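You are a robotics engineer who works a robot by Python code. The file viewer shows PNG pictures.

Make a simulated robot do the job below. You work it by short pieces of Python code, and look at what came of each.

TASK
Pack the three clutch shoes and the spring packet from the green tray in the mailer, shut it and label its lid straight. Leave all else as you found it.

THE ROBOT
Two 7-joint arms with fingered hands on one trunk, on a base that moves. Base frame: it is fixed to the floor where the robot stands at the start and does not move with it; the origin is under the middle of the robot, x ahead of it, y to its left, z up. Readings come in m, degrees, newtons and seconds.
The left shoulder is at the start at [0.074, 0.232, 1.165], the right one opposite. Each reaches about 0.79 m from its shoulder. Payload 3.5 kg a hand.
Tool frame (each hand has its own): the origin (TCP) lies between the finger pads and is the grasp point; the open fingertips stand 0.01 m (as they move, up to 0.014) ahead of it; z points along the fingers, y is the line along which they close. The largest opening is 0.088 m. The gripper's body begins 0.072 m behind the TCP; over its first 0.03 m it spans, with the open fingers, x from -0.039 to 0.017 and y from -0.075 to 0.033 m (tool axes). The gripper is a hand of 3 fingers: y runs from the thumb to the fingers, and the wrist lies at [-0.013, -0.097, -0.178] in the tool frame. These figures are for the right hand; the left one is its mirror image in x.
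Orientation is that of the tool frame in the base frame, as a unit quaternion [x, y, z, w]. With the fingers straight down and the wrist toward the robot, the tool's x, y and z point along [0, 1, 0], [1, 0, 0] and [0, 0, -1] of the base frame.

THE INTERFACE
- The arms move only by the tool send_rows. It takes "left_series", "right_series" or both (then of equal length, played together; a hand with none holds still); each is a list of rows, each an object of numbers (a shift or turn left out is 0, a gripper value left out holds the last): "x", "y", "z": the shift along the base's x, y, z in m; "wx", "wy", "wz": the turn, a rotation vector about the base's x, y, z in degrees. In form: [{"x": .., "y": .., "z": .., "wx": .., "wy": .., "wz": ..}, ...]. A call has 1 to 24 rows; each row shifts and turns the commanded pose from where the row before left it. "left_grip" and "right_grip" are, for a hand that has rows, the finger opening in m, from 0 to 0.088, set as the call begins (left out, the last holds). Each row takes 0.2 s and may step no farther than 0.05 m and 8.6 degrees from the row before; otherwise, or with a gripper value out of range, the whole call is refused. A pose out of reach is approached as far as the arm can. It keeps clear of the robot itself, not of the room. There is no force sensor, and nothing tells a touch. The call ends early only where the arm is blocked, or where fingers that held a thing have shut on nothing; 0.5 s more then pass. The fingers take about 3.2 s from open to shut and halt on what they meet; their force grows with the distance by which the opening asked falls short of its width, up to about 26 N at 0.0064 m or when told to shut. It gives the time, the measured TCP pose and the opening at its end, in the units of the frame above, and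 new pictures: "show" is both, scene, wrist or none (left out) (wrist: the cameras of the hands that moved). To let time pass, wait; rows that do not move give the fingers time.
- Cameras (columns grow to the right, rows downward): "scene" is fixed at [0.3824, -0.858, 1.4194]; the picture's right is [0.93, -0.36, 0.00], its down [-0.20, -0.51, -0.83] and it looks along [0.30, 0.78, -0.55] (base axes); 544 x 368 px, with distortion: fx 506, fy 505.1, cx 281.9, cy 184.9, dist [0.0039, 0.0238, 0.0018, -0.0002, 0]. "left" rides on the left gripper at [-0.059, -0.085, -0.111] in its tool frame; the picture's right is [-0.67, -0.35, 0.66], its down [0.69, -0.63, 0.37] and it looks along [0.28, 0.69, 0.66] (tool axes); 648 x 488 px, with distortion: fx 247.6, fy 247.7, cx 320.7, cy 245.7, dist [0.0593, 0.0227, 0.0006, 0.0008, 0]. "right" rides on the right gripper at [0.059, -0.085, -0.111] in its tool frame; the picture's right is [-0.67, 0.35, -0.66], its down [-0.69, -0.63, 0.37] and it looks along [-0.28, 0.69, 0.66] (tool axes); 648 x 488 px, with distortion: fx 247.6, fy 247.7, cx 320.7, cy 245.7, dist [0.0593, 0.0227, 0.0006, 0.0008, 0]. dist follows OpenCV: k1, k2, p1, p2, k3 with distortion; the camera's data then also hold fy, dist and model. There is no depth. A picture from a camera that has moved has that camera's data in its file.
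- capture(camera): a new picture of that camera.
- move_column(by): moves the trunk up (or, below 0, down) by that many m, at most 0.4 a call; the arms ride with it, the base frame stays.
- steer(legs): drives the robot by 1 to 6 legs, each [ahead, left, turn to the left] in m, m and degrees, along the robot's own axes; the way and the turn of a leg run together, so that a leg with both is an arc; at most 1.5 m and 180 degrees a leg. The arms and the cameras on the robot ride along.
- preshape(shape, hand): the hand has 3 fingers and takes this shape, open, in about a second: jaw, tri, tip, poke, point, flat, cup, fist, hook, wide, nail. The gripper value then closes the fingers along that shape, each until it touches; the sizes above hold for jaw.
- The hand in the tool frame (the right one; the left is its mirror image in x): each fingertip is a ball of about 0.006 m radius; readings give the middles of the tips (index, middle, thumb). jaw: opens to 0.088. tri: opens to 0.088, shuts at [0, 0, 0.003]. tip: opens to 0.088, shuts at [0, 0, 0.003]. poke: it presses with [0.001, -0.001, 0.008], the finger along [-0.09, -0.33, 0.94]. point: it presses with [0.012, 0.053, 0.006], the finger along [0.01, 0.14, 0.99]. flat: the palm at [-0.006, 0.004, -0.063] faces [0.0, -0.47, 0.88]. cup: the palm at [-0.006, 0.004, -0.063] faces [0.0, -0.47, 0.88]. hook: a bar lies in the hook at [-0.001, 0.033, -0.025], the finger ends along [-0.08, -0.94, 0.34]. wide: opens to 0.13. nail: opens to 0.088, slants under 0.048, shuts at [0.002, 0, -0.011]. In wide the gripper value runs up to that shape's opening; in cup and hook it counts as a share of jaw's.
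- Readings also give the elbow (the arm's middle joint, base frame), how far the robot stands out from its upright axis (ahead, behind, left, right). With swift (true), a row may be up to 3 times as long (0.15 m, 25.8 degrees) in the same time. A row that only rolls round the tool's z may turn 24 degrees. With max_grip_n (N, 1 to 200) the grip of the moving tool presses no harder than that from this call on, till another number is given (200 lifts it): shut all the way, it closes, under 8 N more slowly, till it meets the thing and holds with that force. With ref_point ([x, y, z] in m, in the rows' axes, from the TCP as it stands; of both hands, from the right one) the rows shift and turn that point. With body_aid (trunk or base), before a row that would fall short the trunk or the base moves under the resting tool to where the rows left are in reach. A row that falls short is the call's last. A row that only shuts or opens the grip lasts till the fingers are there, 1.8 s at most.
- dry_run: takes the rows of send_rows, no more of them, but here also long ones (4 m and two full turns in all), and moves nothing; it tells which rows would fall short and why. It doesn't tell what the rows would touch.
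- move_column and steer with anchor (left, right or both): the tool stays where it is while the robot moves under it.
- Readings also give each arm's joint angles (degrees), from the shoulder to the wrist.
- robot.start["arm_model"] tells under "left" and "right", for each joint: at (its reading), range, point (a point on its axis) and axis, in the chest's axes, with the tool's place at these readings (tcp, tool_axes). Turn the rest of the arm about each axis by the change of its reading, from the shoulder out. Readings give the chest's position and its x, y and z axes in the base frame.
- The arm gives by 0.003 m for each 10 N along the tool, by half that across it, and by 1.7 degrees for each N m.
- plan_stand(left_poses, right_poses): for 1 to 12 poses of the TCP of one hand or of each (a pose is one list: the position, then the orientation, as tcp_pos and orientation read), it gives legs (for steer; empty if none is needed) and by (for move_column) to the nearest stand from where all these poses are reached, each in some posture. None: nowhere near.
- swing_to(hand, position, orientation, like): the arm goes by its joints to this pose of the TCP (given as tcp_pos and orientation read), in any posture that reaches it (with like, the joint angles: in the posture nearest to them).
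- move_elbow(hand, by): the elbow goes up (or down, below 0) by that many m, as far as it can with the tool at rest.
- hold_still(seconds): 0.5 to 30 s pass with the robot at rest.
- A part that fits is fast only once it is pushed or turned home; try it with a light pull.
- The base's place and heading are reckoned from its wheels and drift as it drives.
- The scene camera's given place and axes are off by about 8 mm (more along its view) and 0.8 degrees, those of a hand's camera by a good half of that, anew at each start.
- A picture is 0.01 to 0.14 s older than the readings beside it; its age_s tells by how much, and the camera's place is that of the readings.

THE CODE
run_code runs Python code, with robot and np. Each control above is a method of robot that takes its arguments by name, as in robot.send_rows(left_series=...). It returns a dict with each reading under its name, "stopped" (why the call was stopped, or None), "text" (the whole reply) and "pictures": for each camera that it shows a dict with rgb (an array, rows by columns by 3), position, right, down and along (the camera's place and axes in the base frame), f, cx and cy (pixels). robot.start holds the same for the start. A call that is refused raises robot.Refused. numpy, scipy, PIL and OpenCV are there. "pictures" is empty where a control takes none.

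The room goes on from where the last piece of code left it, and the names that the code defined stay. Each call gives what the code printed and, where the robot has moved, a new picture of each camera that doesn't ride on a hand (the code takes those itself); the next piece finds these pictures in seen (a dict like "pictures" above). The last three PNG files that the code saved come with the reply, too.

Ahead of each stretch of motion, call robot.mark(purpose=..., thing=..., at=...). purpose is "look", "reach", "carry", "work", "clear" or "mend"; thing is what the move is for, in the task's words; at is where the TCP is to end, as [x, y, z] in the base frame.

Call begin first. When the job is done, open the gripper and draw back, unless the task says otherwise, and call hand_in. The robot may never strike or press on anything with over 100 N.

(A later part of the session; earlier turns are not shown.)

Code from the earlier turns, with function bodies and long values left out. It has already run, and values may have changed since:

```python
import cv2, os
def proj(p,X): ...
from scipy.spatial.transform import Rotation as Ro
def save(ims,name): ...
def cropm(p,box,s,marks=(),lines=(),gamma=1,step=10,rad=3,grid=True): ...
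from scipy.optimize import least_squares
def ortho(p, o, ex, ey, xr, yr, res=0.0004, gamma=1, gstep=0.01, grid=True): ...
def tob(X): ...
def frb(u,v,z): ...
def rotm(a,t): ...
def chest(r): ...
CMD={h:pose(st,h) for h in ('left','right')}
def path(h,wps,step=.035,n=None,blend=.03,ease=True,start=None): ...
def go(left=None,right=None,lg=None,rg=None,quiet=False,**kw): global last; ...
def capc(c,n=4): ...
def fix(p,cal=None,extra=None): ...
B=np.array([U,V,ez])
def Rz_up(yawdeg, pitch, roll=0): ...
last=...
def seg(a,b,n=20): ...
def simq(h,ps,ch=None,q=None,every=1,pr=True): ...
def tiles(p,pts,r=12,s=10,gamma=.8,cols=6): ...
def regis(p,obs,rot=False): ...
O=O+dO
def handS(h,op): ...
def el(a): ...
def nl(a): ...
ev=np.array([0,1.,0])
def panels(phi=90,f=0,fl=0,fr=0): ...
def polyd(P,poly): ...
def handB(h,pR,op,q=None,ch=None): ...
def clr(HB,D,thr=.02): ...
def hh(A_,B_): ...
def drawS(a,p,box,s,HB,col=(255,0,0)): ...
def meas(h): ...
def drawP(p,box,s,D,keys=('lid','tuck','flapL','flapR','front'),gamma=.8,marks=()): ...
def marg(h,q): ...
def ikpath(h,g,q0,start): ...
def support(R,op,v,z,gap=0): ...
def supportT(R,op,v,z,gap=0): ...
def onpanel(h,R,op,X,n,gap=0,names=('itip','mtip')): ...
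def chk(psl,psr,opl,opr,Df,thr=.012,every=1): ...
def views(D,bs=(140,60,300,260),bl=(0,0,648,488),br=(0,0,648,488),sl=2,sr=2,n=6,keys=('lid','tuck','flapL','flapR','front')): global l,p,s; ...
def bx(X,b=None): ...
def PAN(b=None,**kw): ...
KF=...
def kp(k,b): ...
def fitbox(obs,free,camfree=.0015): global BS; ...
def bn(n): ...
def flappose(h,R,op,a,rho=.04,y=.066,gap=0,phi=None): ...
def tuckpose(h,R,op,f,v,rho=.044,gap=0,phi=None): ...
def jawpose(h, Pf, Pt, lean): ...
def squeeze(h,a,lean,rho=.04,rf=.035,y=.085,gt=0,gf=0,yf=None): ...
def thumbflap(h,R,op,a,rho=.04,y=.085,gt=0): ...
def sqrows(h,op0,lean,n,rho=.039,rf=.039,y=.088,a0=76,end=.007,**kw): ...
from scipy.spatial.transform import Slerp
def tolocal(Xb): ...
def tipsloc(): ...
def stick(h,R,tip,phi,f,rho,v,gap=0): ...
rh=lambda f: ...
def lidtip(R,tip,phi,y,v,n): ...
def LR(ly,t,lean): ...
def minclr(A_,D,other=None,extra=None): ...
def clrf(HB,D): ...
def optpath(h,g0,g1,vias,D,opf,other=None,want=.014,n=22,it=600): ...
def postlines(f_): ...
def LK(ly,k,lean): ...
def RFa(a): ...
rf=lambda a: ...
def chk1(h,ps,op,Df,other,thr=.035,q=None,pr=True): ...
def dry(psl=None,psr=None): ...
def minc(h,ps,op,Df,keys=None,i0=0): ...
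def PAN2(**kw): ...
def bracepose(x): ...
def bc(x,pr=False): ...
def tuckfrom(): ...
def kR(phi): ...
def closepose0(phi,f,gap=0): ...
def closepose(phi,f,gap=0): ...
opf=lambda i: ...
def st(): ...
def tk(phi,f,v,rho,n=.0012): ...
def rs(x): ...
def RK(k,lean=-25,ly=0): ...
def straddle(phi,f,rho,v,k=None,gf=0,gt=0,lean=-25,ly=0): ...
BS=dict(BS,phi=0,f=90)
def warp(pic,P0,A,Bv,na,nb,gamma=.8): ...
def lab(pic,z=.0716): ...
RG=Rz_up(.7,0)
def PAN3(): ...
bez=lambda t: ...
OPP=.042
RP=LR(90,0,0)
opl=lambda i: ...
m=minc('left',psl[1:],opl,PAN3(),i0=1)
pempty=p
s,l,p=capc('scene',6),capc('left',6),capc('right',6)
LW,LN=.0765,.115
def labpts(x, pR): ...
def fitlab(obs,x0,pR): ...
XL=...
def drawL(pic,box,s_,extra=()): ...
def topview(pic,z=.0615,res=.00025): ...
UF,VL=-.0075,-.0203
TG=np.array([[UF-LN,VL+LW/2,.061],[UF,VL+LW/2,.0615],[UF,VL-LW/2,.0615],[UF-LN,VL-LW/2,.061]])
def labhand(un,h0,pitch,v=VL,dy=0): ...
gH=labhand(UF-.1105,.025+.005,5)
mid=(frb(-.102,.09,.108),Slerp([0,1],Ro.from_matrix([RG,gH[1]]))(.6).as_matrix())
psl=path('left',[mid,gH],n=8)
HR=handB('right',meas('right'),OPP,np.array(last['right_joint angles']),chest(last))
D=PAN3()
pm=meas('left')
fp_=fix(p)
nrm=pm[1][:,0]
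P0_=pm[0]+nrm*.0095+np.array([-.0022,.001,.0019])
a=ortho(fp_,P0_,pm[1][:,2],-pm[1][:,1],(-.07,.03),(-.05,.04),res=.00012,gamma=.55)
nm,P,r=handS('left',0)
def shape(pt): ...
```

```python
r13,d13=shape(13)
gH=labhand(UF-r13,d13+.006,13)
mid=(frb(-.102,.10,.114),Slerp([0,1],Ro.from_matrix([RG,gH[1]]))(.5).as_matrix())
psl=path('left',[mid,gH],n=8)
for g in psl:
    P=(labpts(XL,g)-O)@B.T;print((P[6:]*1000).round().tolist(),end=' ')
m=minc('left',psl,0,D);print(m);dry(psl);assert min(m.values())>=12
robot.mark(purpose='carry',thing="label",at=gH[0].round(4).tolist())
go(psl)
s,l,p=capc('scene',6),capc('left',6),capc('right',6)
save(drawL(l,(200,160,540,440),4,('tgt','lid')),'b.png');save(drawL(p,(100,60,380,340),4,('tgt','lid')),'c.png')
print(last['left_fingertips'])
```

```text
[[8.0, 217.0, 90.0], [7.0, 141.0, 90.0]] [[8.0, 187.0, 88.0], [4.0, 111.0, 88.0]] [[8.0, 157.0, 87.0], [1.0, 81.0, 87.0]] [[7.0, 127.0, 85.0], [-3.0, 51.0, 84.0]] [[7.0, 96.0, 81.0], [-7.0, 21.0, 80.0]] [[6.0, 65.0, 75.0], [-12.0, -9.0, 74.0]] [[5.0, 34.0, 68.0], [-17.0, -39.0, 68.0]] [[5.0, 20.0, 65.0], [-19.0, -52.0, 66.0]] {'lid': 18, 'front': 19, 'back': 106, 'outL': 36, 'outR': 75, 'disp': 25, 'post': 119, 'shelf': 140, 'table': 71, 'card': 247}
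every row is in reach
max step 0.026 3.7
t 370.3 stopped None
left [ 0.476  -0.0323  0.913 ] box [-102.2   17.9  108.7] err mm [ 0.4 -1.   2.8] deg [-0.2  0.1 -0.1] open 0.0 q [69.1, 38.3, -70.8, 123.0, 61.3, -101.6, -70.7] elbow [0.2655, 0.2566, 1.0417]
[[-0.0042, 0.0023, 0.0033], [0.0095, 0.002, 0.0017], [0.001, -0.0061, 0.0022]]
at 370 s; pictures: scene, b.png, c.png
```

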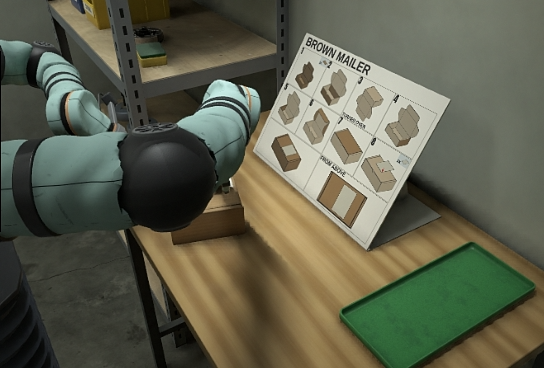

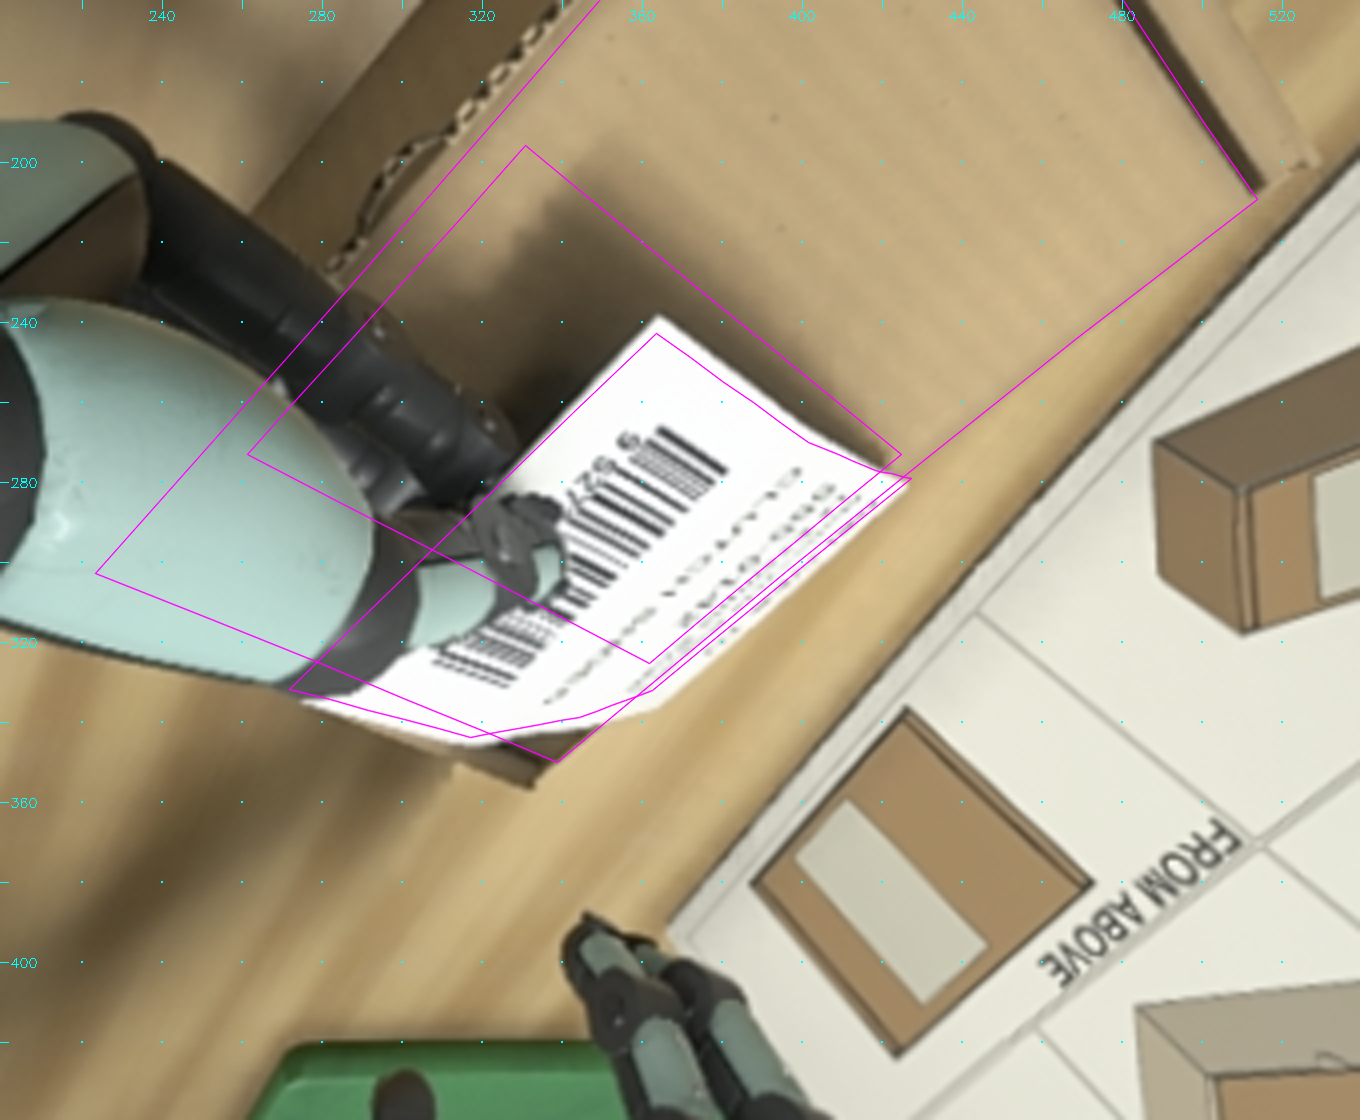

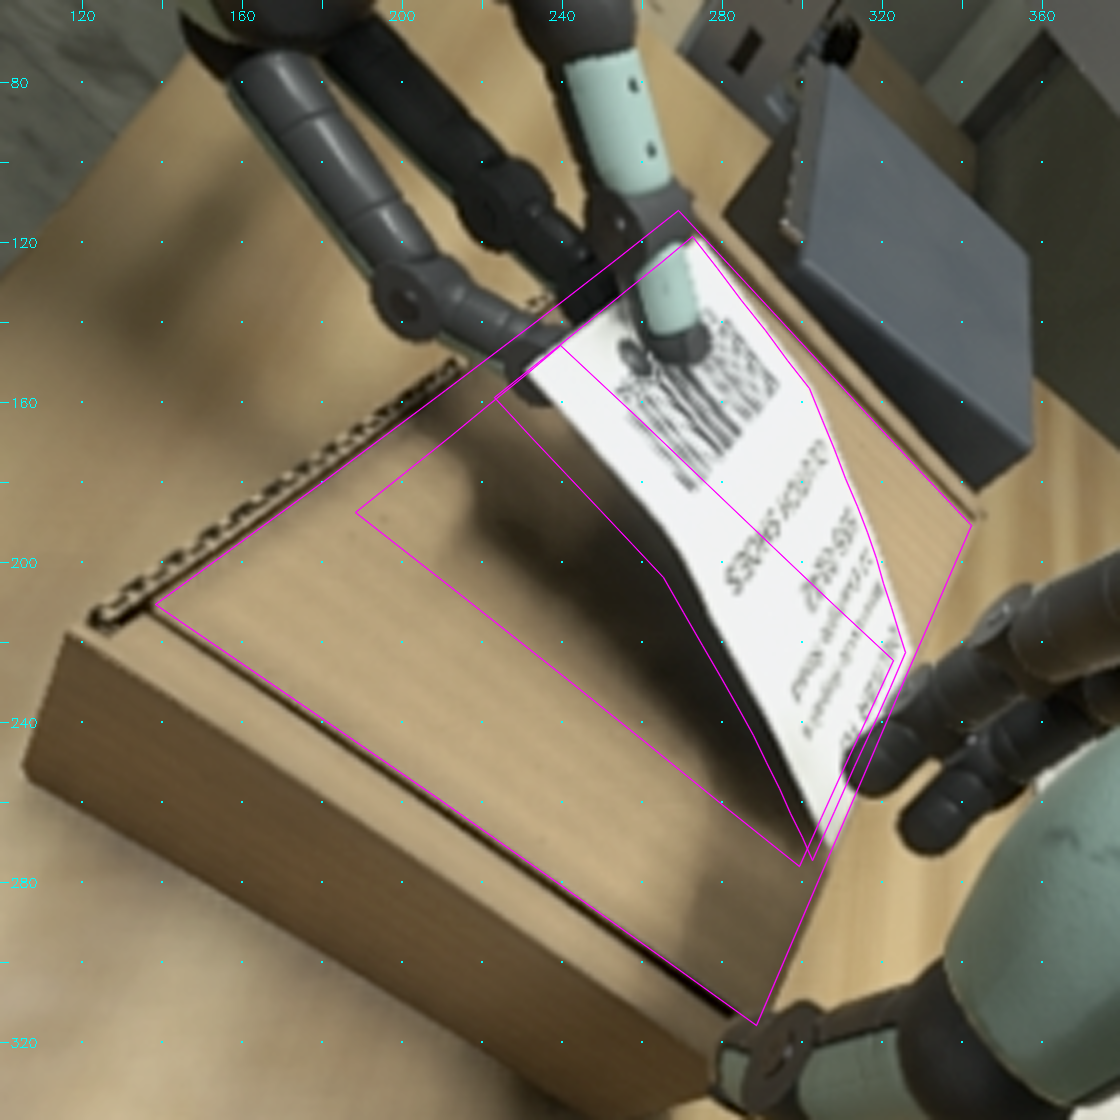

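```python
save(cropm(l,(260,220,450,360),7,step=10,gamma=1.3),'b.png');save(cropm(p,(215,105,355,285),6,step=10,gamma=1.3),'c.png');save([cropm(l,(300,60,560,230),4,step=10,gamma=.8)],'a.png')
```

```text
at 370 s; pictures: b.png, c.png, a.png
```

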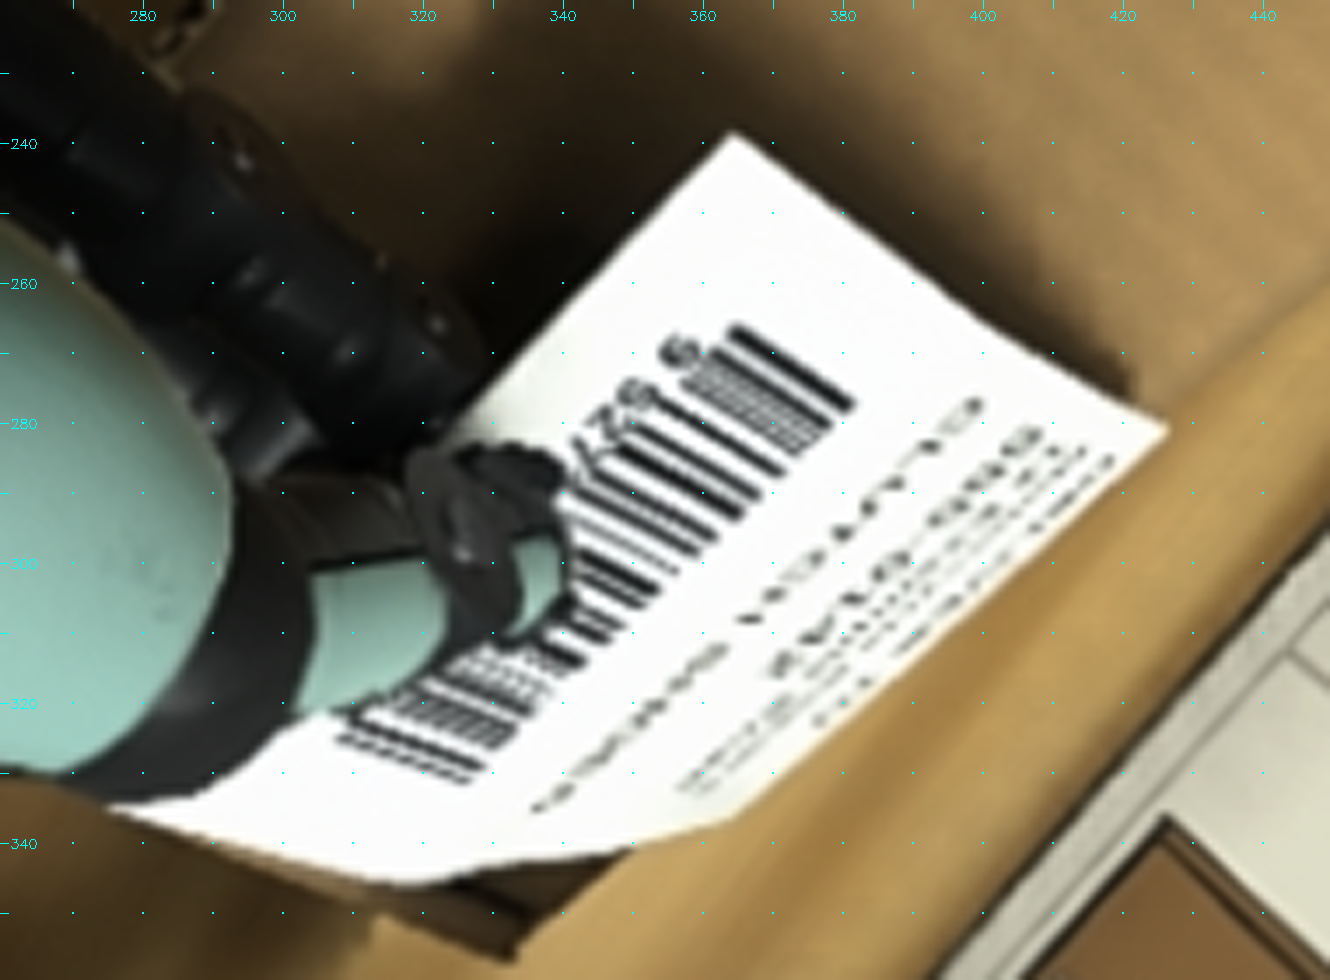

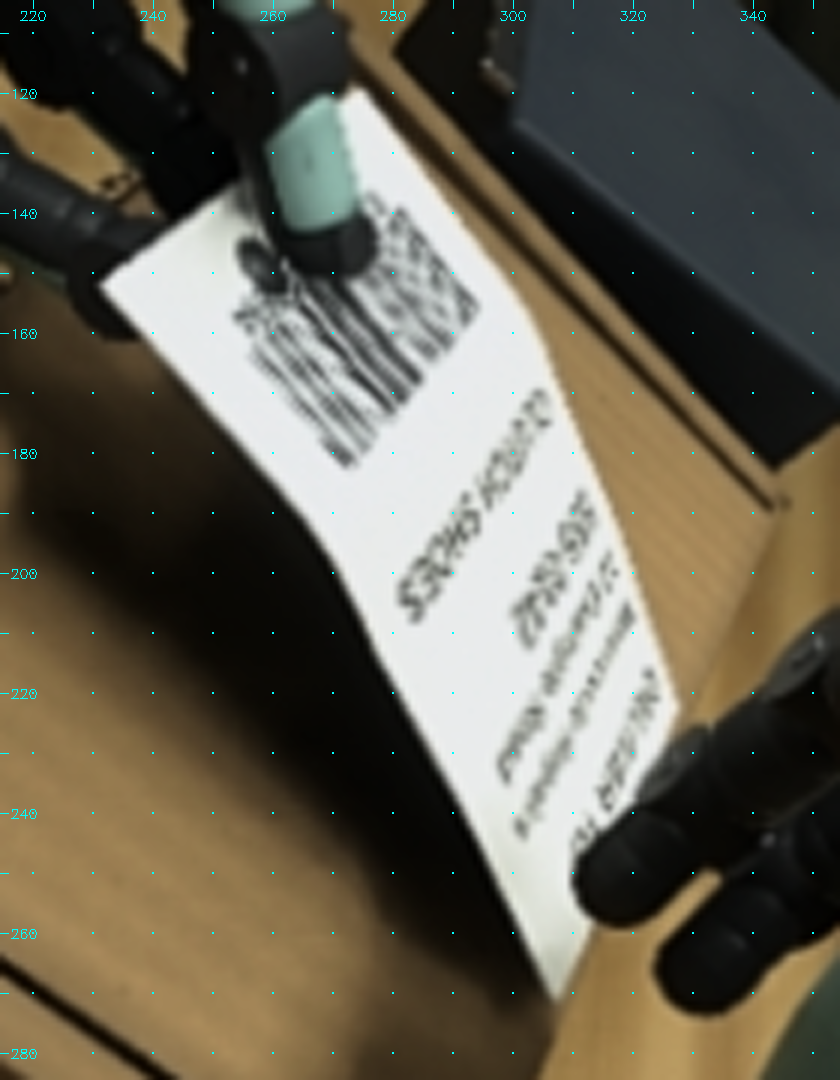

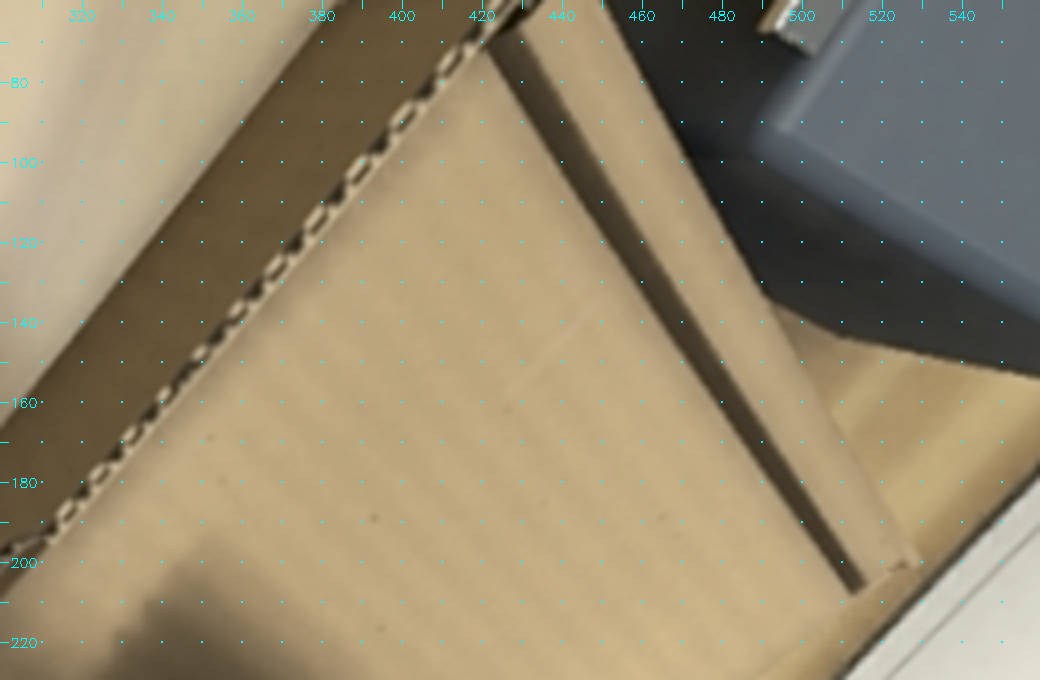

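```python
KF['FLi']=(-.130,.1005,.0612);KF['FRi']=(-.130,-.1005,.0612)
def fitlab2(obs,x0,pR):
    fs=[fix(a) for a,_ in obs]
    def rs(x):
        P=labpts(x,pR);out=[[(x[7]-x[6]-.25*(x[6]-x[5]))/3]]
        for i,(f_,(a,o)) in enumerate(zip(fs,obs)):
            d=x[8+6*i:11+6*i];w=x[11+6*i:14+6*i];X=np.array([P[k] if isinstance(k,int) else frb(*kp(k,BS)) for k in o]);c=frb(*bx([-.066,0,.06]))
            out+=[(proj(f_,(X-c)@Ro.from_rotvec(w).as_matrix().T+c+d)-np.array(list(o.values()))).ravel(),d/.002*.6,w/.007*.6]
        return np.concatenate(out)
    r_=least_squares(rs,np.r_[x0,np.zeros(6*len(obs))],x_scale=[.001]*3+[1]*5+[.001,.001,.001,.01,.01,.01]*len(obs));print(np.array2string(r_.x,precision=4,suppress_small=True),r_.fun.round(1));return r_.x[:8]
XC=fitlab2([(l,{0:(364.3,238.2),2:(401.5,266.5),6:(426.8,281),7:(364.3,336.5),3:(317,346.3),'BLt':(530,201),'BRt':(333,356.5),'FLi':(429.5,66)}),
 (p,{0:(274.5,118.7),1:(231,152),3:(267,192.5),7:(307,272),6:(328,223),2:(303,156.5),'FRt':(116.5,217.5),'BLt':(346.5,188),'FRb':(105,252),'FRi':(136,213)})],XL,CMD['left'])
Pl_=np.array([tolocal(tob(x)) for x in labpts(XC,CMD['left'])]);print((Pl_*1000).round(1))
```

```text
[-0.0004 -0.0026 -0.0065 -1.1621 -4.164  -6.0874 10.881  14.9295  0.0001
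 -0.0016  0.0002  0.0138  0.0042  0.0033  0.0017  0.0013 -0.0006  0.0016
  0.0008 -0.0135] [-0.1  0.3 -0.3  0.2 -0.   0.3 -0.1 -0.8  1.   0.8 -0.4  1.1 -2.  -2.7
  0.3 -0.4  1.3  0.  -0.5  0.1  1.2  0.4  0.3  0.3 -0.3 -2.4 -2.   2.3
  3.7 -0.2 -0.5 -0.6 -0.1 -0.4 -0.3  0.9 -0.1 -0.3  0.1  0.2  1.  -0.2
 -1.2  0.5  0.4 -0.2  0.1  0.1 -1.2]
[[-114.7   21.5  107.1]
 [-116.   -54.8  112.8]
 [ -76.6   20.5  102.4]
 [ -78.   -55.8  108.2]
 [ -41.6   18.7   86.9]
 [ -43.   -57.6   92.7]
 [  -7.8   16.7   69. ]
 [  -9.1  -59.5   74.8]]
at 370 s; pictures: none, as the robot has not moved
```

```python
def RinH(x): return rotm(np.array([0,-1.,0]),np.radians(x[3]))@rotm(np.array([0,0,1.]),np.radians(x[4]))
def labhand(un,h0,pitch,v=VL):
    R=Rz_up(BS['yaw'],pitch)@RinH(XC).T;return frb(*bx([un,v,.0615+h0]))-R@XC[:3],R
A_=np.radians(XC[5:8]+13);r13,d13=LN/3*np.cos(A_).sum(),LN/3*np.sin(A_).sum();print(r13,d13)
g=labhand(UF-r13,d13+.003,13);print((np.array([tolocal(tob(x)) for x in labpts(XC,g)])*1000).round(1)[[0,1,6,7]])
robot.mark(purpose='carry',thing="label",at=g[0].round(4).tolist())
go(path('left',[g],n=2))
s,l,p=capc('scene',6),capc('left',6),capc('right',6);print(last['left_fingertips'])
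save(cropm(l,(260,220,450,360),7,step=10,gamma=1.2),'b.png');save(cropm(p,(205,105,355,290),6,step=10,gamma=1.1),'c.png');save([cropm(l,(300,60,560,230),4,step=10,gamma=.8)],'a.png')
```

```text
0.10697465551332375 0.03808722959013834
[[-114.5   18.   102.6]
 [-114.5  -58.6  102.6]
 [  -7.5   18.    64.5]
 [  -7.5  -58.5   64.5]]
t 371.1 stopped None
left [ 0.4773 -0.0358  0.9037] box [-101.6   14.2   99.4] err mm [ 1.1 -1.1  0.9] deg [-0.3  0.2 -0. ] open 0.0 q [70.1, 35.4, -73.1, 120.9, 61.6, -106.8, -68.2] elbow [0.2732, 0.2445, 1.0387]
[[-0.0042, 0.0023, 0.0033], [0.0095, 0.002, 0.0017], [0.001, -0.0061, 0.0022]]
at 371 s; pictures: scene, b.png, c.png, a.png
```

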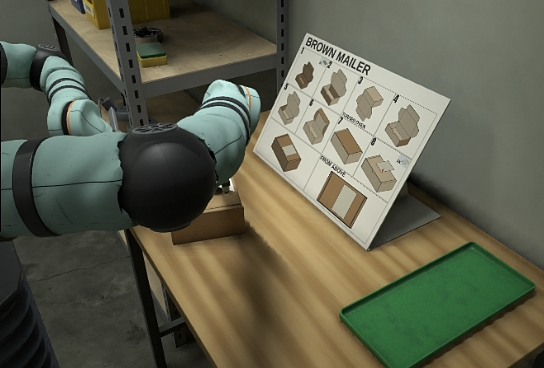

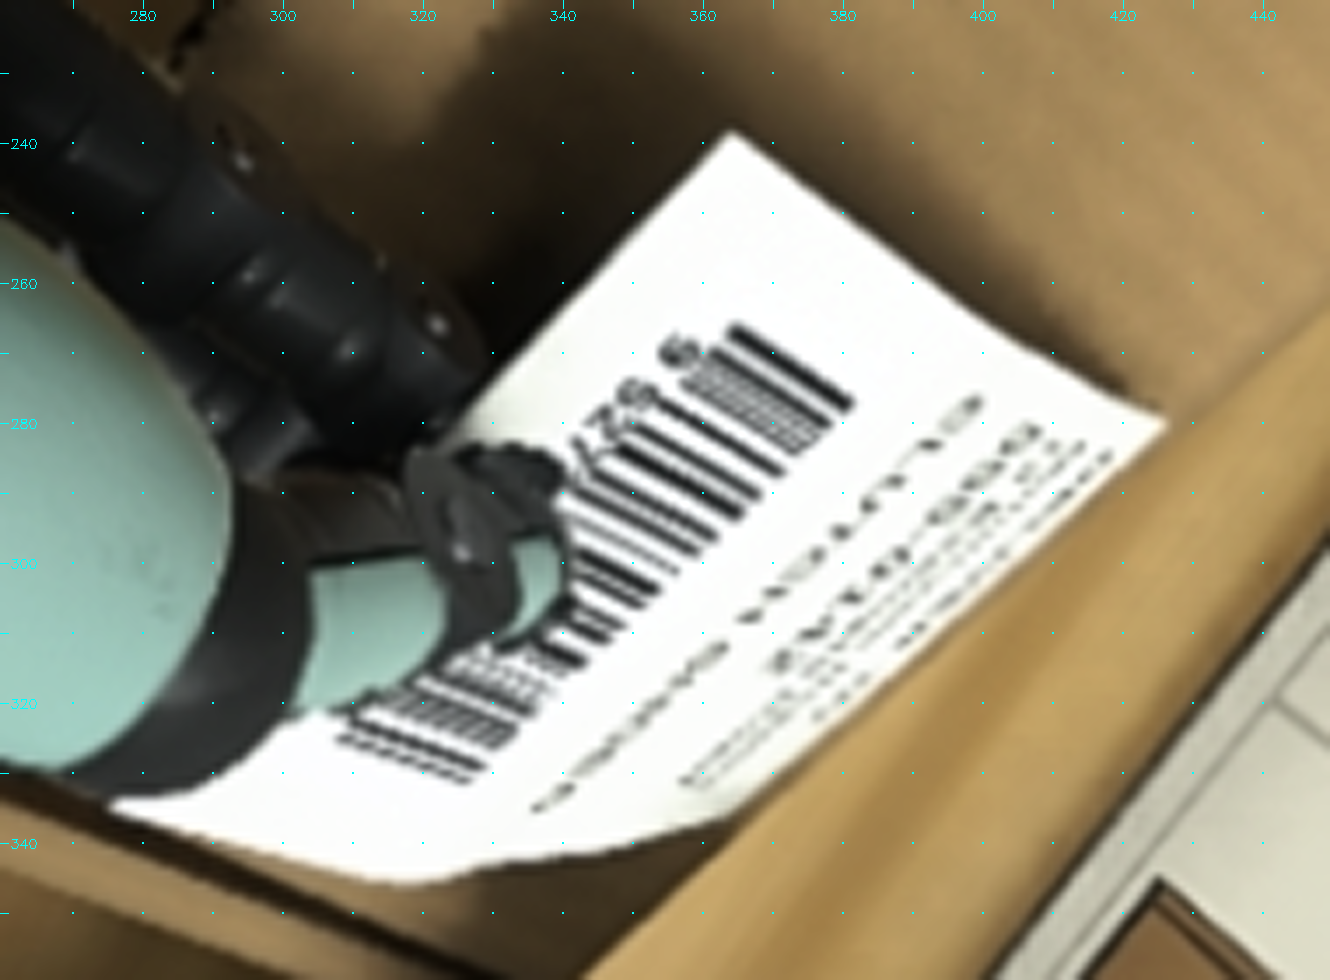

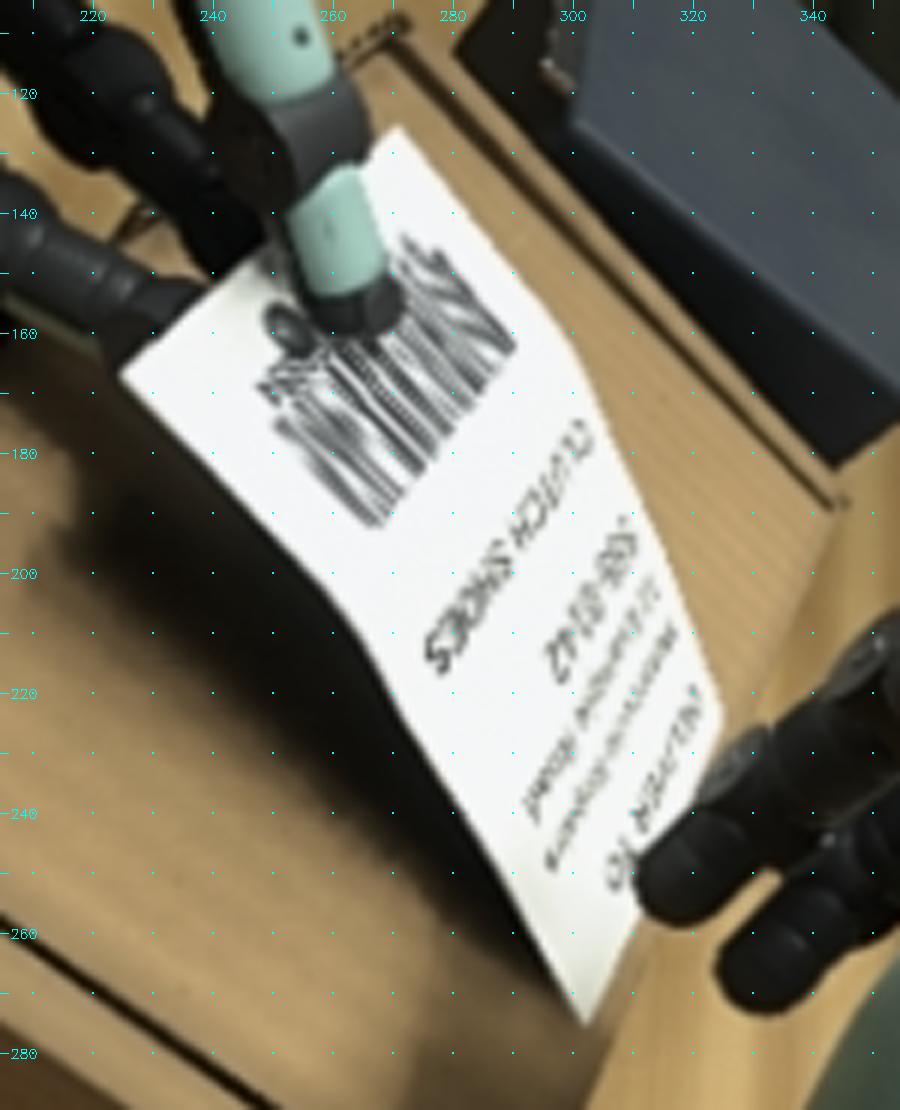

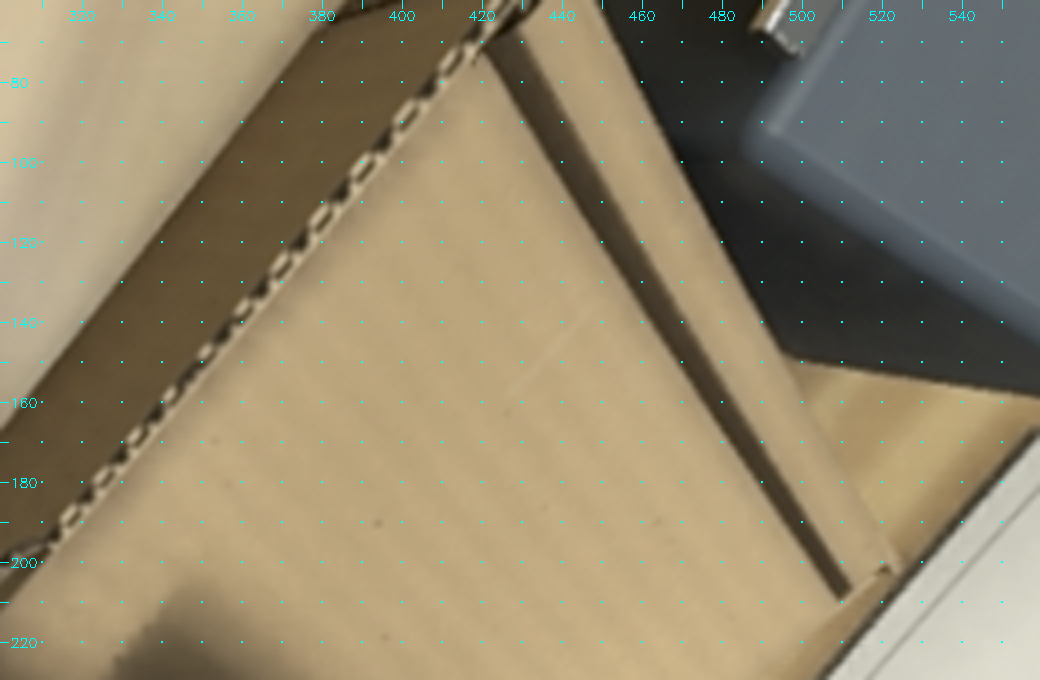

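```python
XC2=fitlab2([(l,{0:(364,238),2:(401.5,266.5),6:(426.6,280.3),7:(364,336),3:(317,346.3),'BLt':(526,201.5),'FLi':(428.5,65.5)}),
 (p,{0:(270.8,125),1:(224,167),3:(262.5,206.5),7:(302,276),6:(325,225),2:(300.5,161),'FRt':(116.5,217.5),'BLt':(346.5,188),'FRi':(136,213),'FLi':(270,111)})],XC,CMD['left'])
Pl_=np.array([tolocal(tob(x)) for x in labpts(XC2,CMD['left'])]);print((Pl_*1000).round(1))
save([topview(l,res=.00035),topview(p,res=.00035)],'a.png')
```

```text
[-0.0007 -0.0018 -0.0045 -0.8551 -3.7759 -6.0736 11.6517 15.8303 -0.0018
 -0.0026  0.0018  0.0078  0.0011 -0.0011  0.0011  0.0008  0.0003 -0.0041
  0.0008 -0.0051] [-0.1  0.2 -0.2  0.3  0.1  0.1 -0.2 -1.2  0.6  0.3 -0.3  0.3 -0.7 -0.2
  0.4 -0.5 -0.8  0.6  0.7  0.1 -0.1  0.2 -0.1 -1.  -0.7  1.4  1.8  0.2
 -0.5  0.1 -0.7 -0.9  0.2  0.3  0.5 -0.8 -0.7 -0.6 -0.7  1.2  0.7  0.3
  0.2  0.1 -0.4  0.1 -0.4]
[[-112.9   18.3  101.7]
 [-112.6  -58.2  101.1]
 [ -74.9   18.5   97.1]
 [ -74.6  -58.    96.5]
 [ -40.    18.7   81.1]
 [ -39.7  -57.8   80.5]
 [  -6.4   19.    62.6]
 [  -6.2  -57.5   62. ]]
at 371 s; pictures: a.png
```

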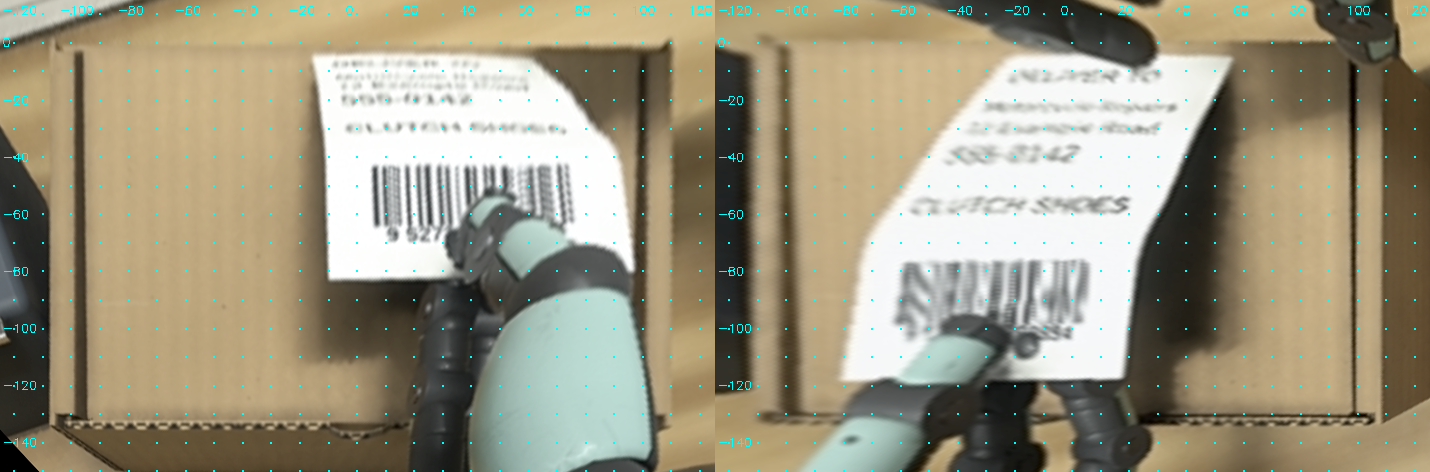

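```python
XC=XC2
ST=[(-.1138,.039,13),(-.1156,.0355,18),(-.1166,.0325,23),(-.1170,.030,27.5)]
psl=[labhand(*x) for x in ST];psl+=[psl[-1]]*3
def press(u,z,v=VL,R=RP): return frb(*bx([u,v,z])),R
psr=path('right',[press(-.025,.098,VL-.02),press(-.024,.079)],n=5)+[press(-.024,.072),press(-.024,.0685)]
chk1('right',psr,OPP,D,lambda i:handB('left',psl[i],0),thr=.03);chk1('left',psl[:4],0,D,HR,thr=.02);dry(psl,psr)
assert min(hh(handB('left',a,0),handB('right',b_,OPP))[0] for a,b_ in zip(psl,psr))>30
robot.mark(purpose='work',thing="label",at=psr[-1][0].round(4).tolist())
go(psl,psr)
s,l,p=capc('scene',6),capc('left',6),capc('right',6);print(last['left_fingertips'],last['right_fingertips'])
save(cropm(l,(200,140,560,440),3,step=20,gamma=1),'b.png');save(cropm(p,(80,20,440,380),3,step=20,gamma=.9),'c.png');save([topview(l,res=.00035),topview(p,res=.00035)],'a.png')
```

```text
0 [-49 -77 119] d 443 {} hh 74 
1 [-40 -56 110] d 458 {} hh 67 
2 [-32 -37 100] d 474 {'lid': (28, 'itip')} hh 66 
3 [-25 -18  86] d 489 {'lid': (14, 'itip'), 'back': (20, 'mtip')} hh 70 
4 [-22 -11  79] d 494 {'lid': (7, 'itip'), 'back': (13, 'mtip')} hh 73 
5 [-22 -11  72] d 496 {'lid': (0, 'itip'), 'back': (9, 'mtip')} hh 71 
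6 [-22 -11  68] d 497 {'lid': (-3, 'itip'), 'back': (7, 'mtip')} hh 71 
[ 84.  38. -79.  77. 113. -50. -10.] elbow [-0.222 -0.321  0.306]
0 [-104   15   98] d 341 {'lid': (10, 'm1'), 'front': (11, 'm1')} hh 80 
1 [-106   16   94] d 347 {'lid': (10, 'm1'), 'front': (11, 'm1')} hh 83 
2 [-107   17   90] d 355 {'lid': (10, 'm1'), 'front': (10, 'm1')} hh 85 
3 [-107   17   88] d 364 {'lid': (9, 'm1'), 'front': (10, 'm1')} hh 86 
[  75.   35.  -72.  115.   81. -106.  -73.] elbow [-0.232  0.318  0.257]
every row is in reach
max step 0.004 5.0
max step 0.024 1.7
t 373.0 stopped None
left [ 0.4713 -0.0358  0.8925] box [-107.5   15.4   88.2] err mm [ 0.2 -1.3  0.5] deg [-0.2  0.3  0.1] open 0.0 q [74.3, 34.6, -71.1, 115.0, 81.3, -107.3, -72.4] elbow [0.285, 0.2335, 1.06]
right [ 0.5595 -0.044   0.8758] box [-22.7 -10.2  71.5] err mm [-0.9  0.3  3. ] deg [ 0.1 -0.  -0. ] open 0.0418 q [88.8, 39.3, -86.3, 77.5, 117.4, -45.3, -12.2] elbow [0.4251, -0.387, 1.1316]
[[-0.0084, 0.002, 0.0039], [0.0089, 0.0015, 0.0014], [-0.0008, -0.0045, 0.0017]] [[0.0049, 0.0267, 0.0031], [-0.0087, 0.0261, 0.0026], [0.0, -0.0275, 0.003]]
at 373 s; pictures: scene, b.png, c.png, a.png
```

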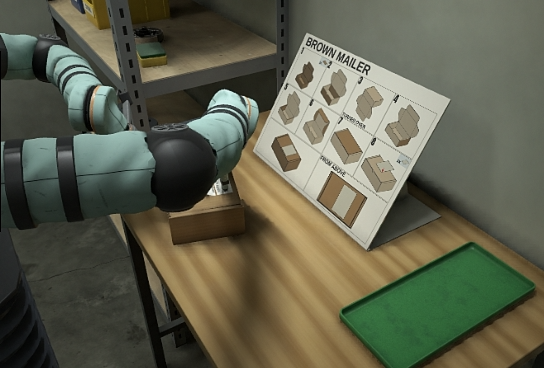

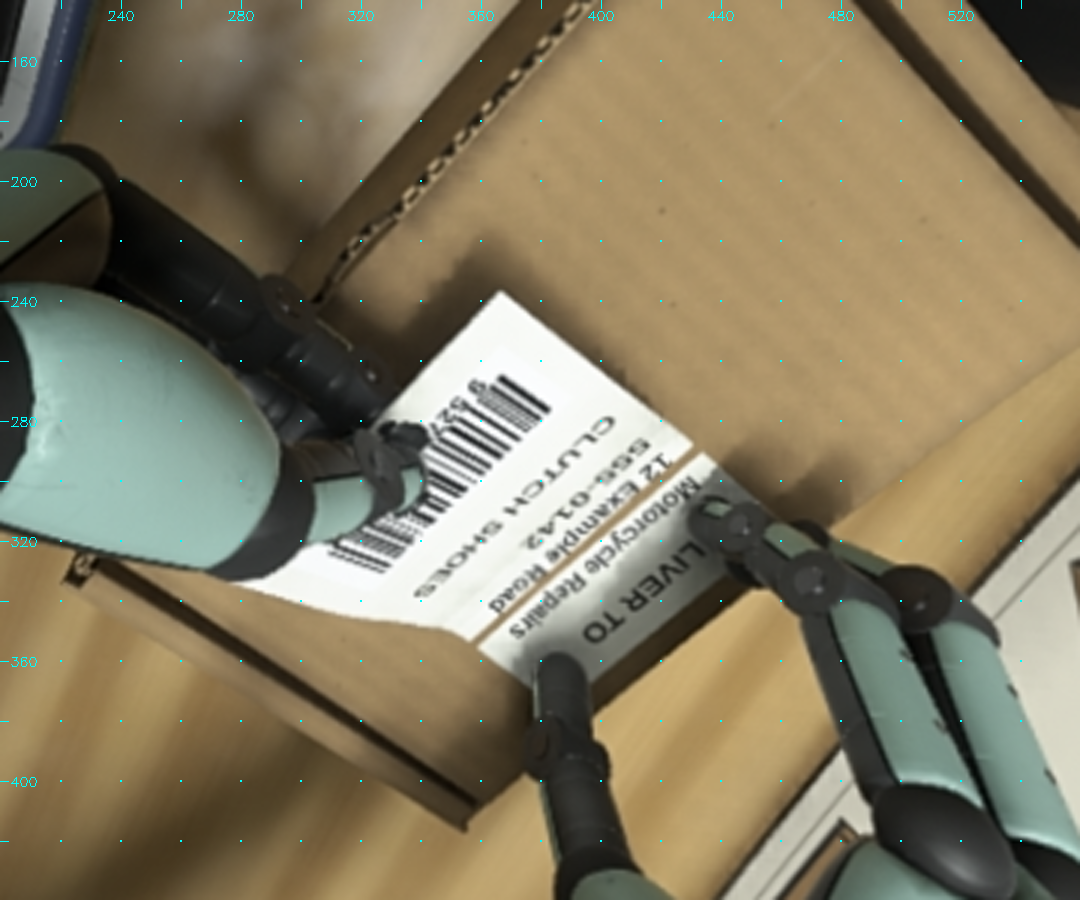

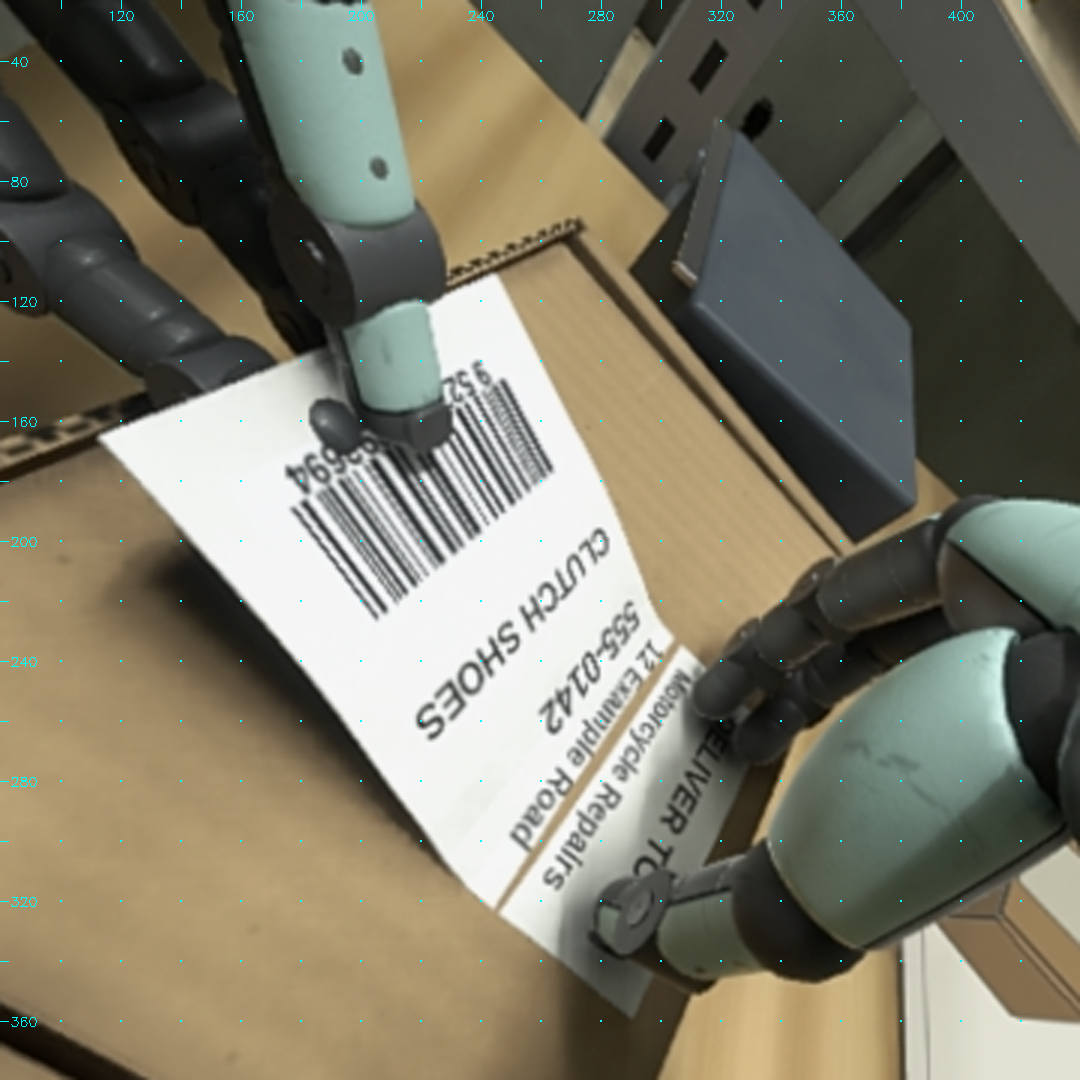

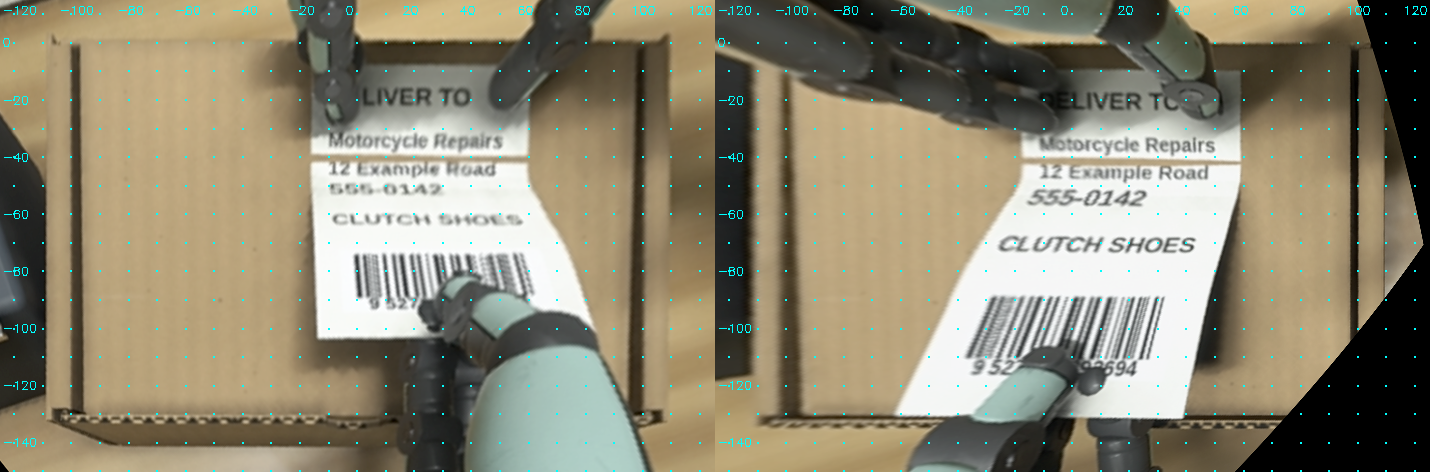

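```python
c0=CMD['left']
psl=[(c0[0]+bn(np.array(d))@B,c0[1]) for d in((.0004,0,.0007),(.0008,0,.003),(-.002,0,.006),(-.012,0,.009),(-.03,.003,.014),(-.045,.012,.021))]
print(minc('left',psl,lambda i:min(.014,.0055*i),D));dry(psl)
robot.mark(purpose='clear',thing="label",at=psl[-1][0].round(4).tolist())
go(psl,lg=.014)
s,l,p=capc('scene',6),capc('left',6),capc('right',6);print(last['left_fingertips'],last['right_fingertips'])
save(cropm(l,(200,140,560,440),3,step=20,gamma=1),'b.png');save(cropm(p,(60,20,420,380),3,step=20,gamma=.9),'c.png');save([topview(l,res=.00035),topview(p,res=.00035)],'a.png')
```

```text
{'lid': 9, 'front': 11, 'back': 105, 'outL': 113, 'outR': 71, 'disp': 107, 'post': 106, 'shelf': 142, 'table': 68, 'card': 247}
every row is in reach
max step 0.019 0.0
t 375.5 stopped None
left [ 0.4287 -0.0168  0.9146] box [-145.5   42.5  110.3] err mm [0.9 0.5 1.6] deg [-0.2  0.2  0.2] open 0.0137 q [76.1, 40.5, -72.1, 126.9, 86.1, -111.5, -63.8] elbow [0.2776, 0.2609, 1.0783]
[[-0.0049, 0.0131, 0.003], [0.0096, 0.0129, 0.003], [0.0001, -0.014, 0.0027]] [[0.0049, 0.0267, 0.0031], [-0.0086, 0.0275, 0.004], [-0.0011, -0.0285, 0.0022]]
at 375 s; pictures: scene, b.png, c.png, a.png
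```

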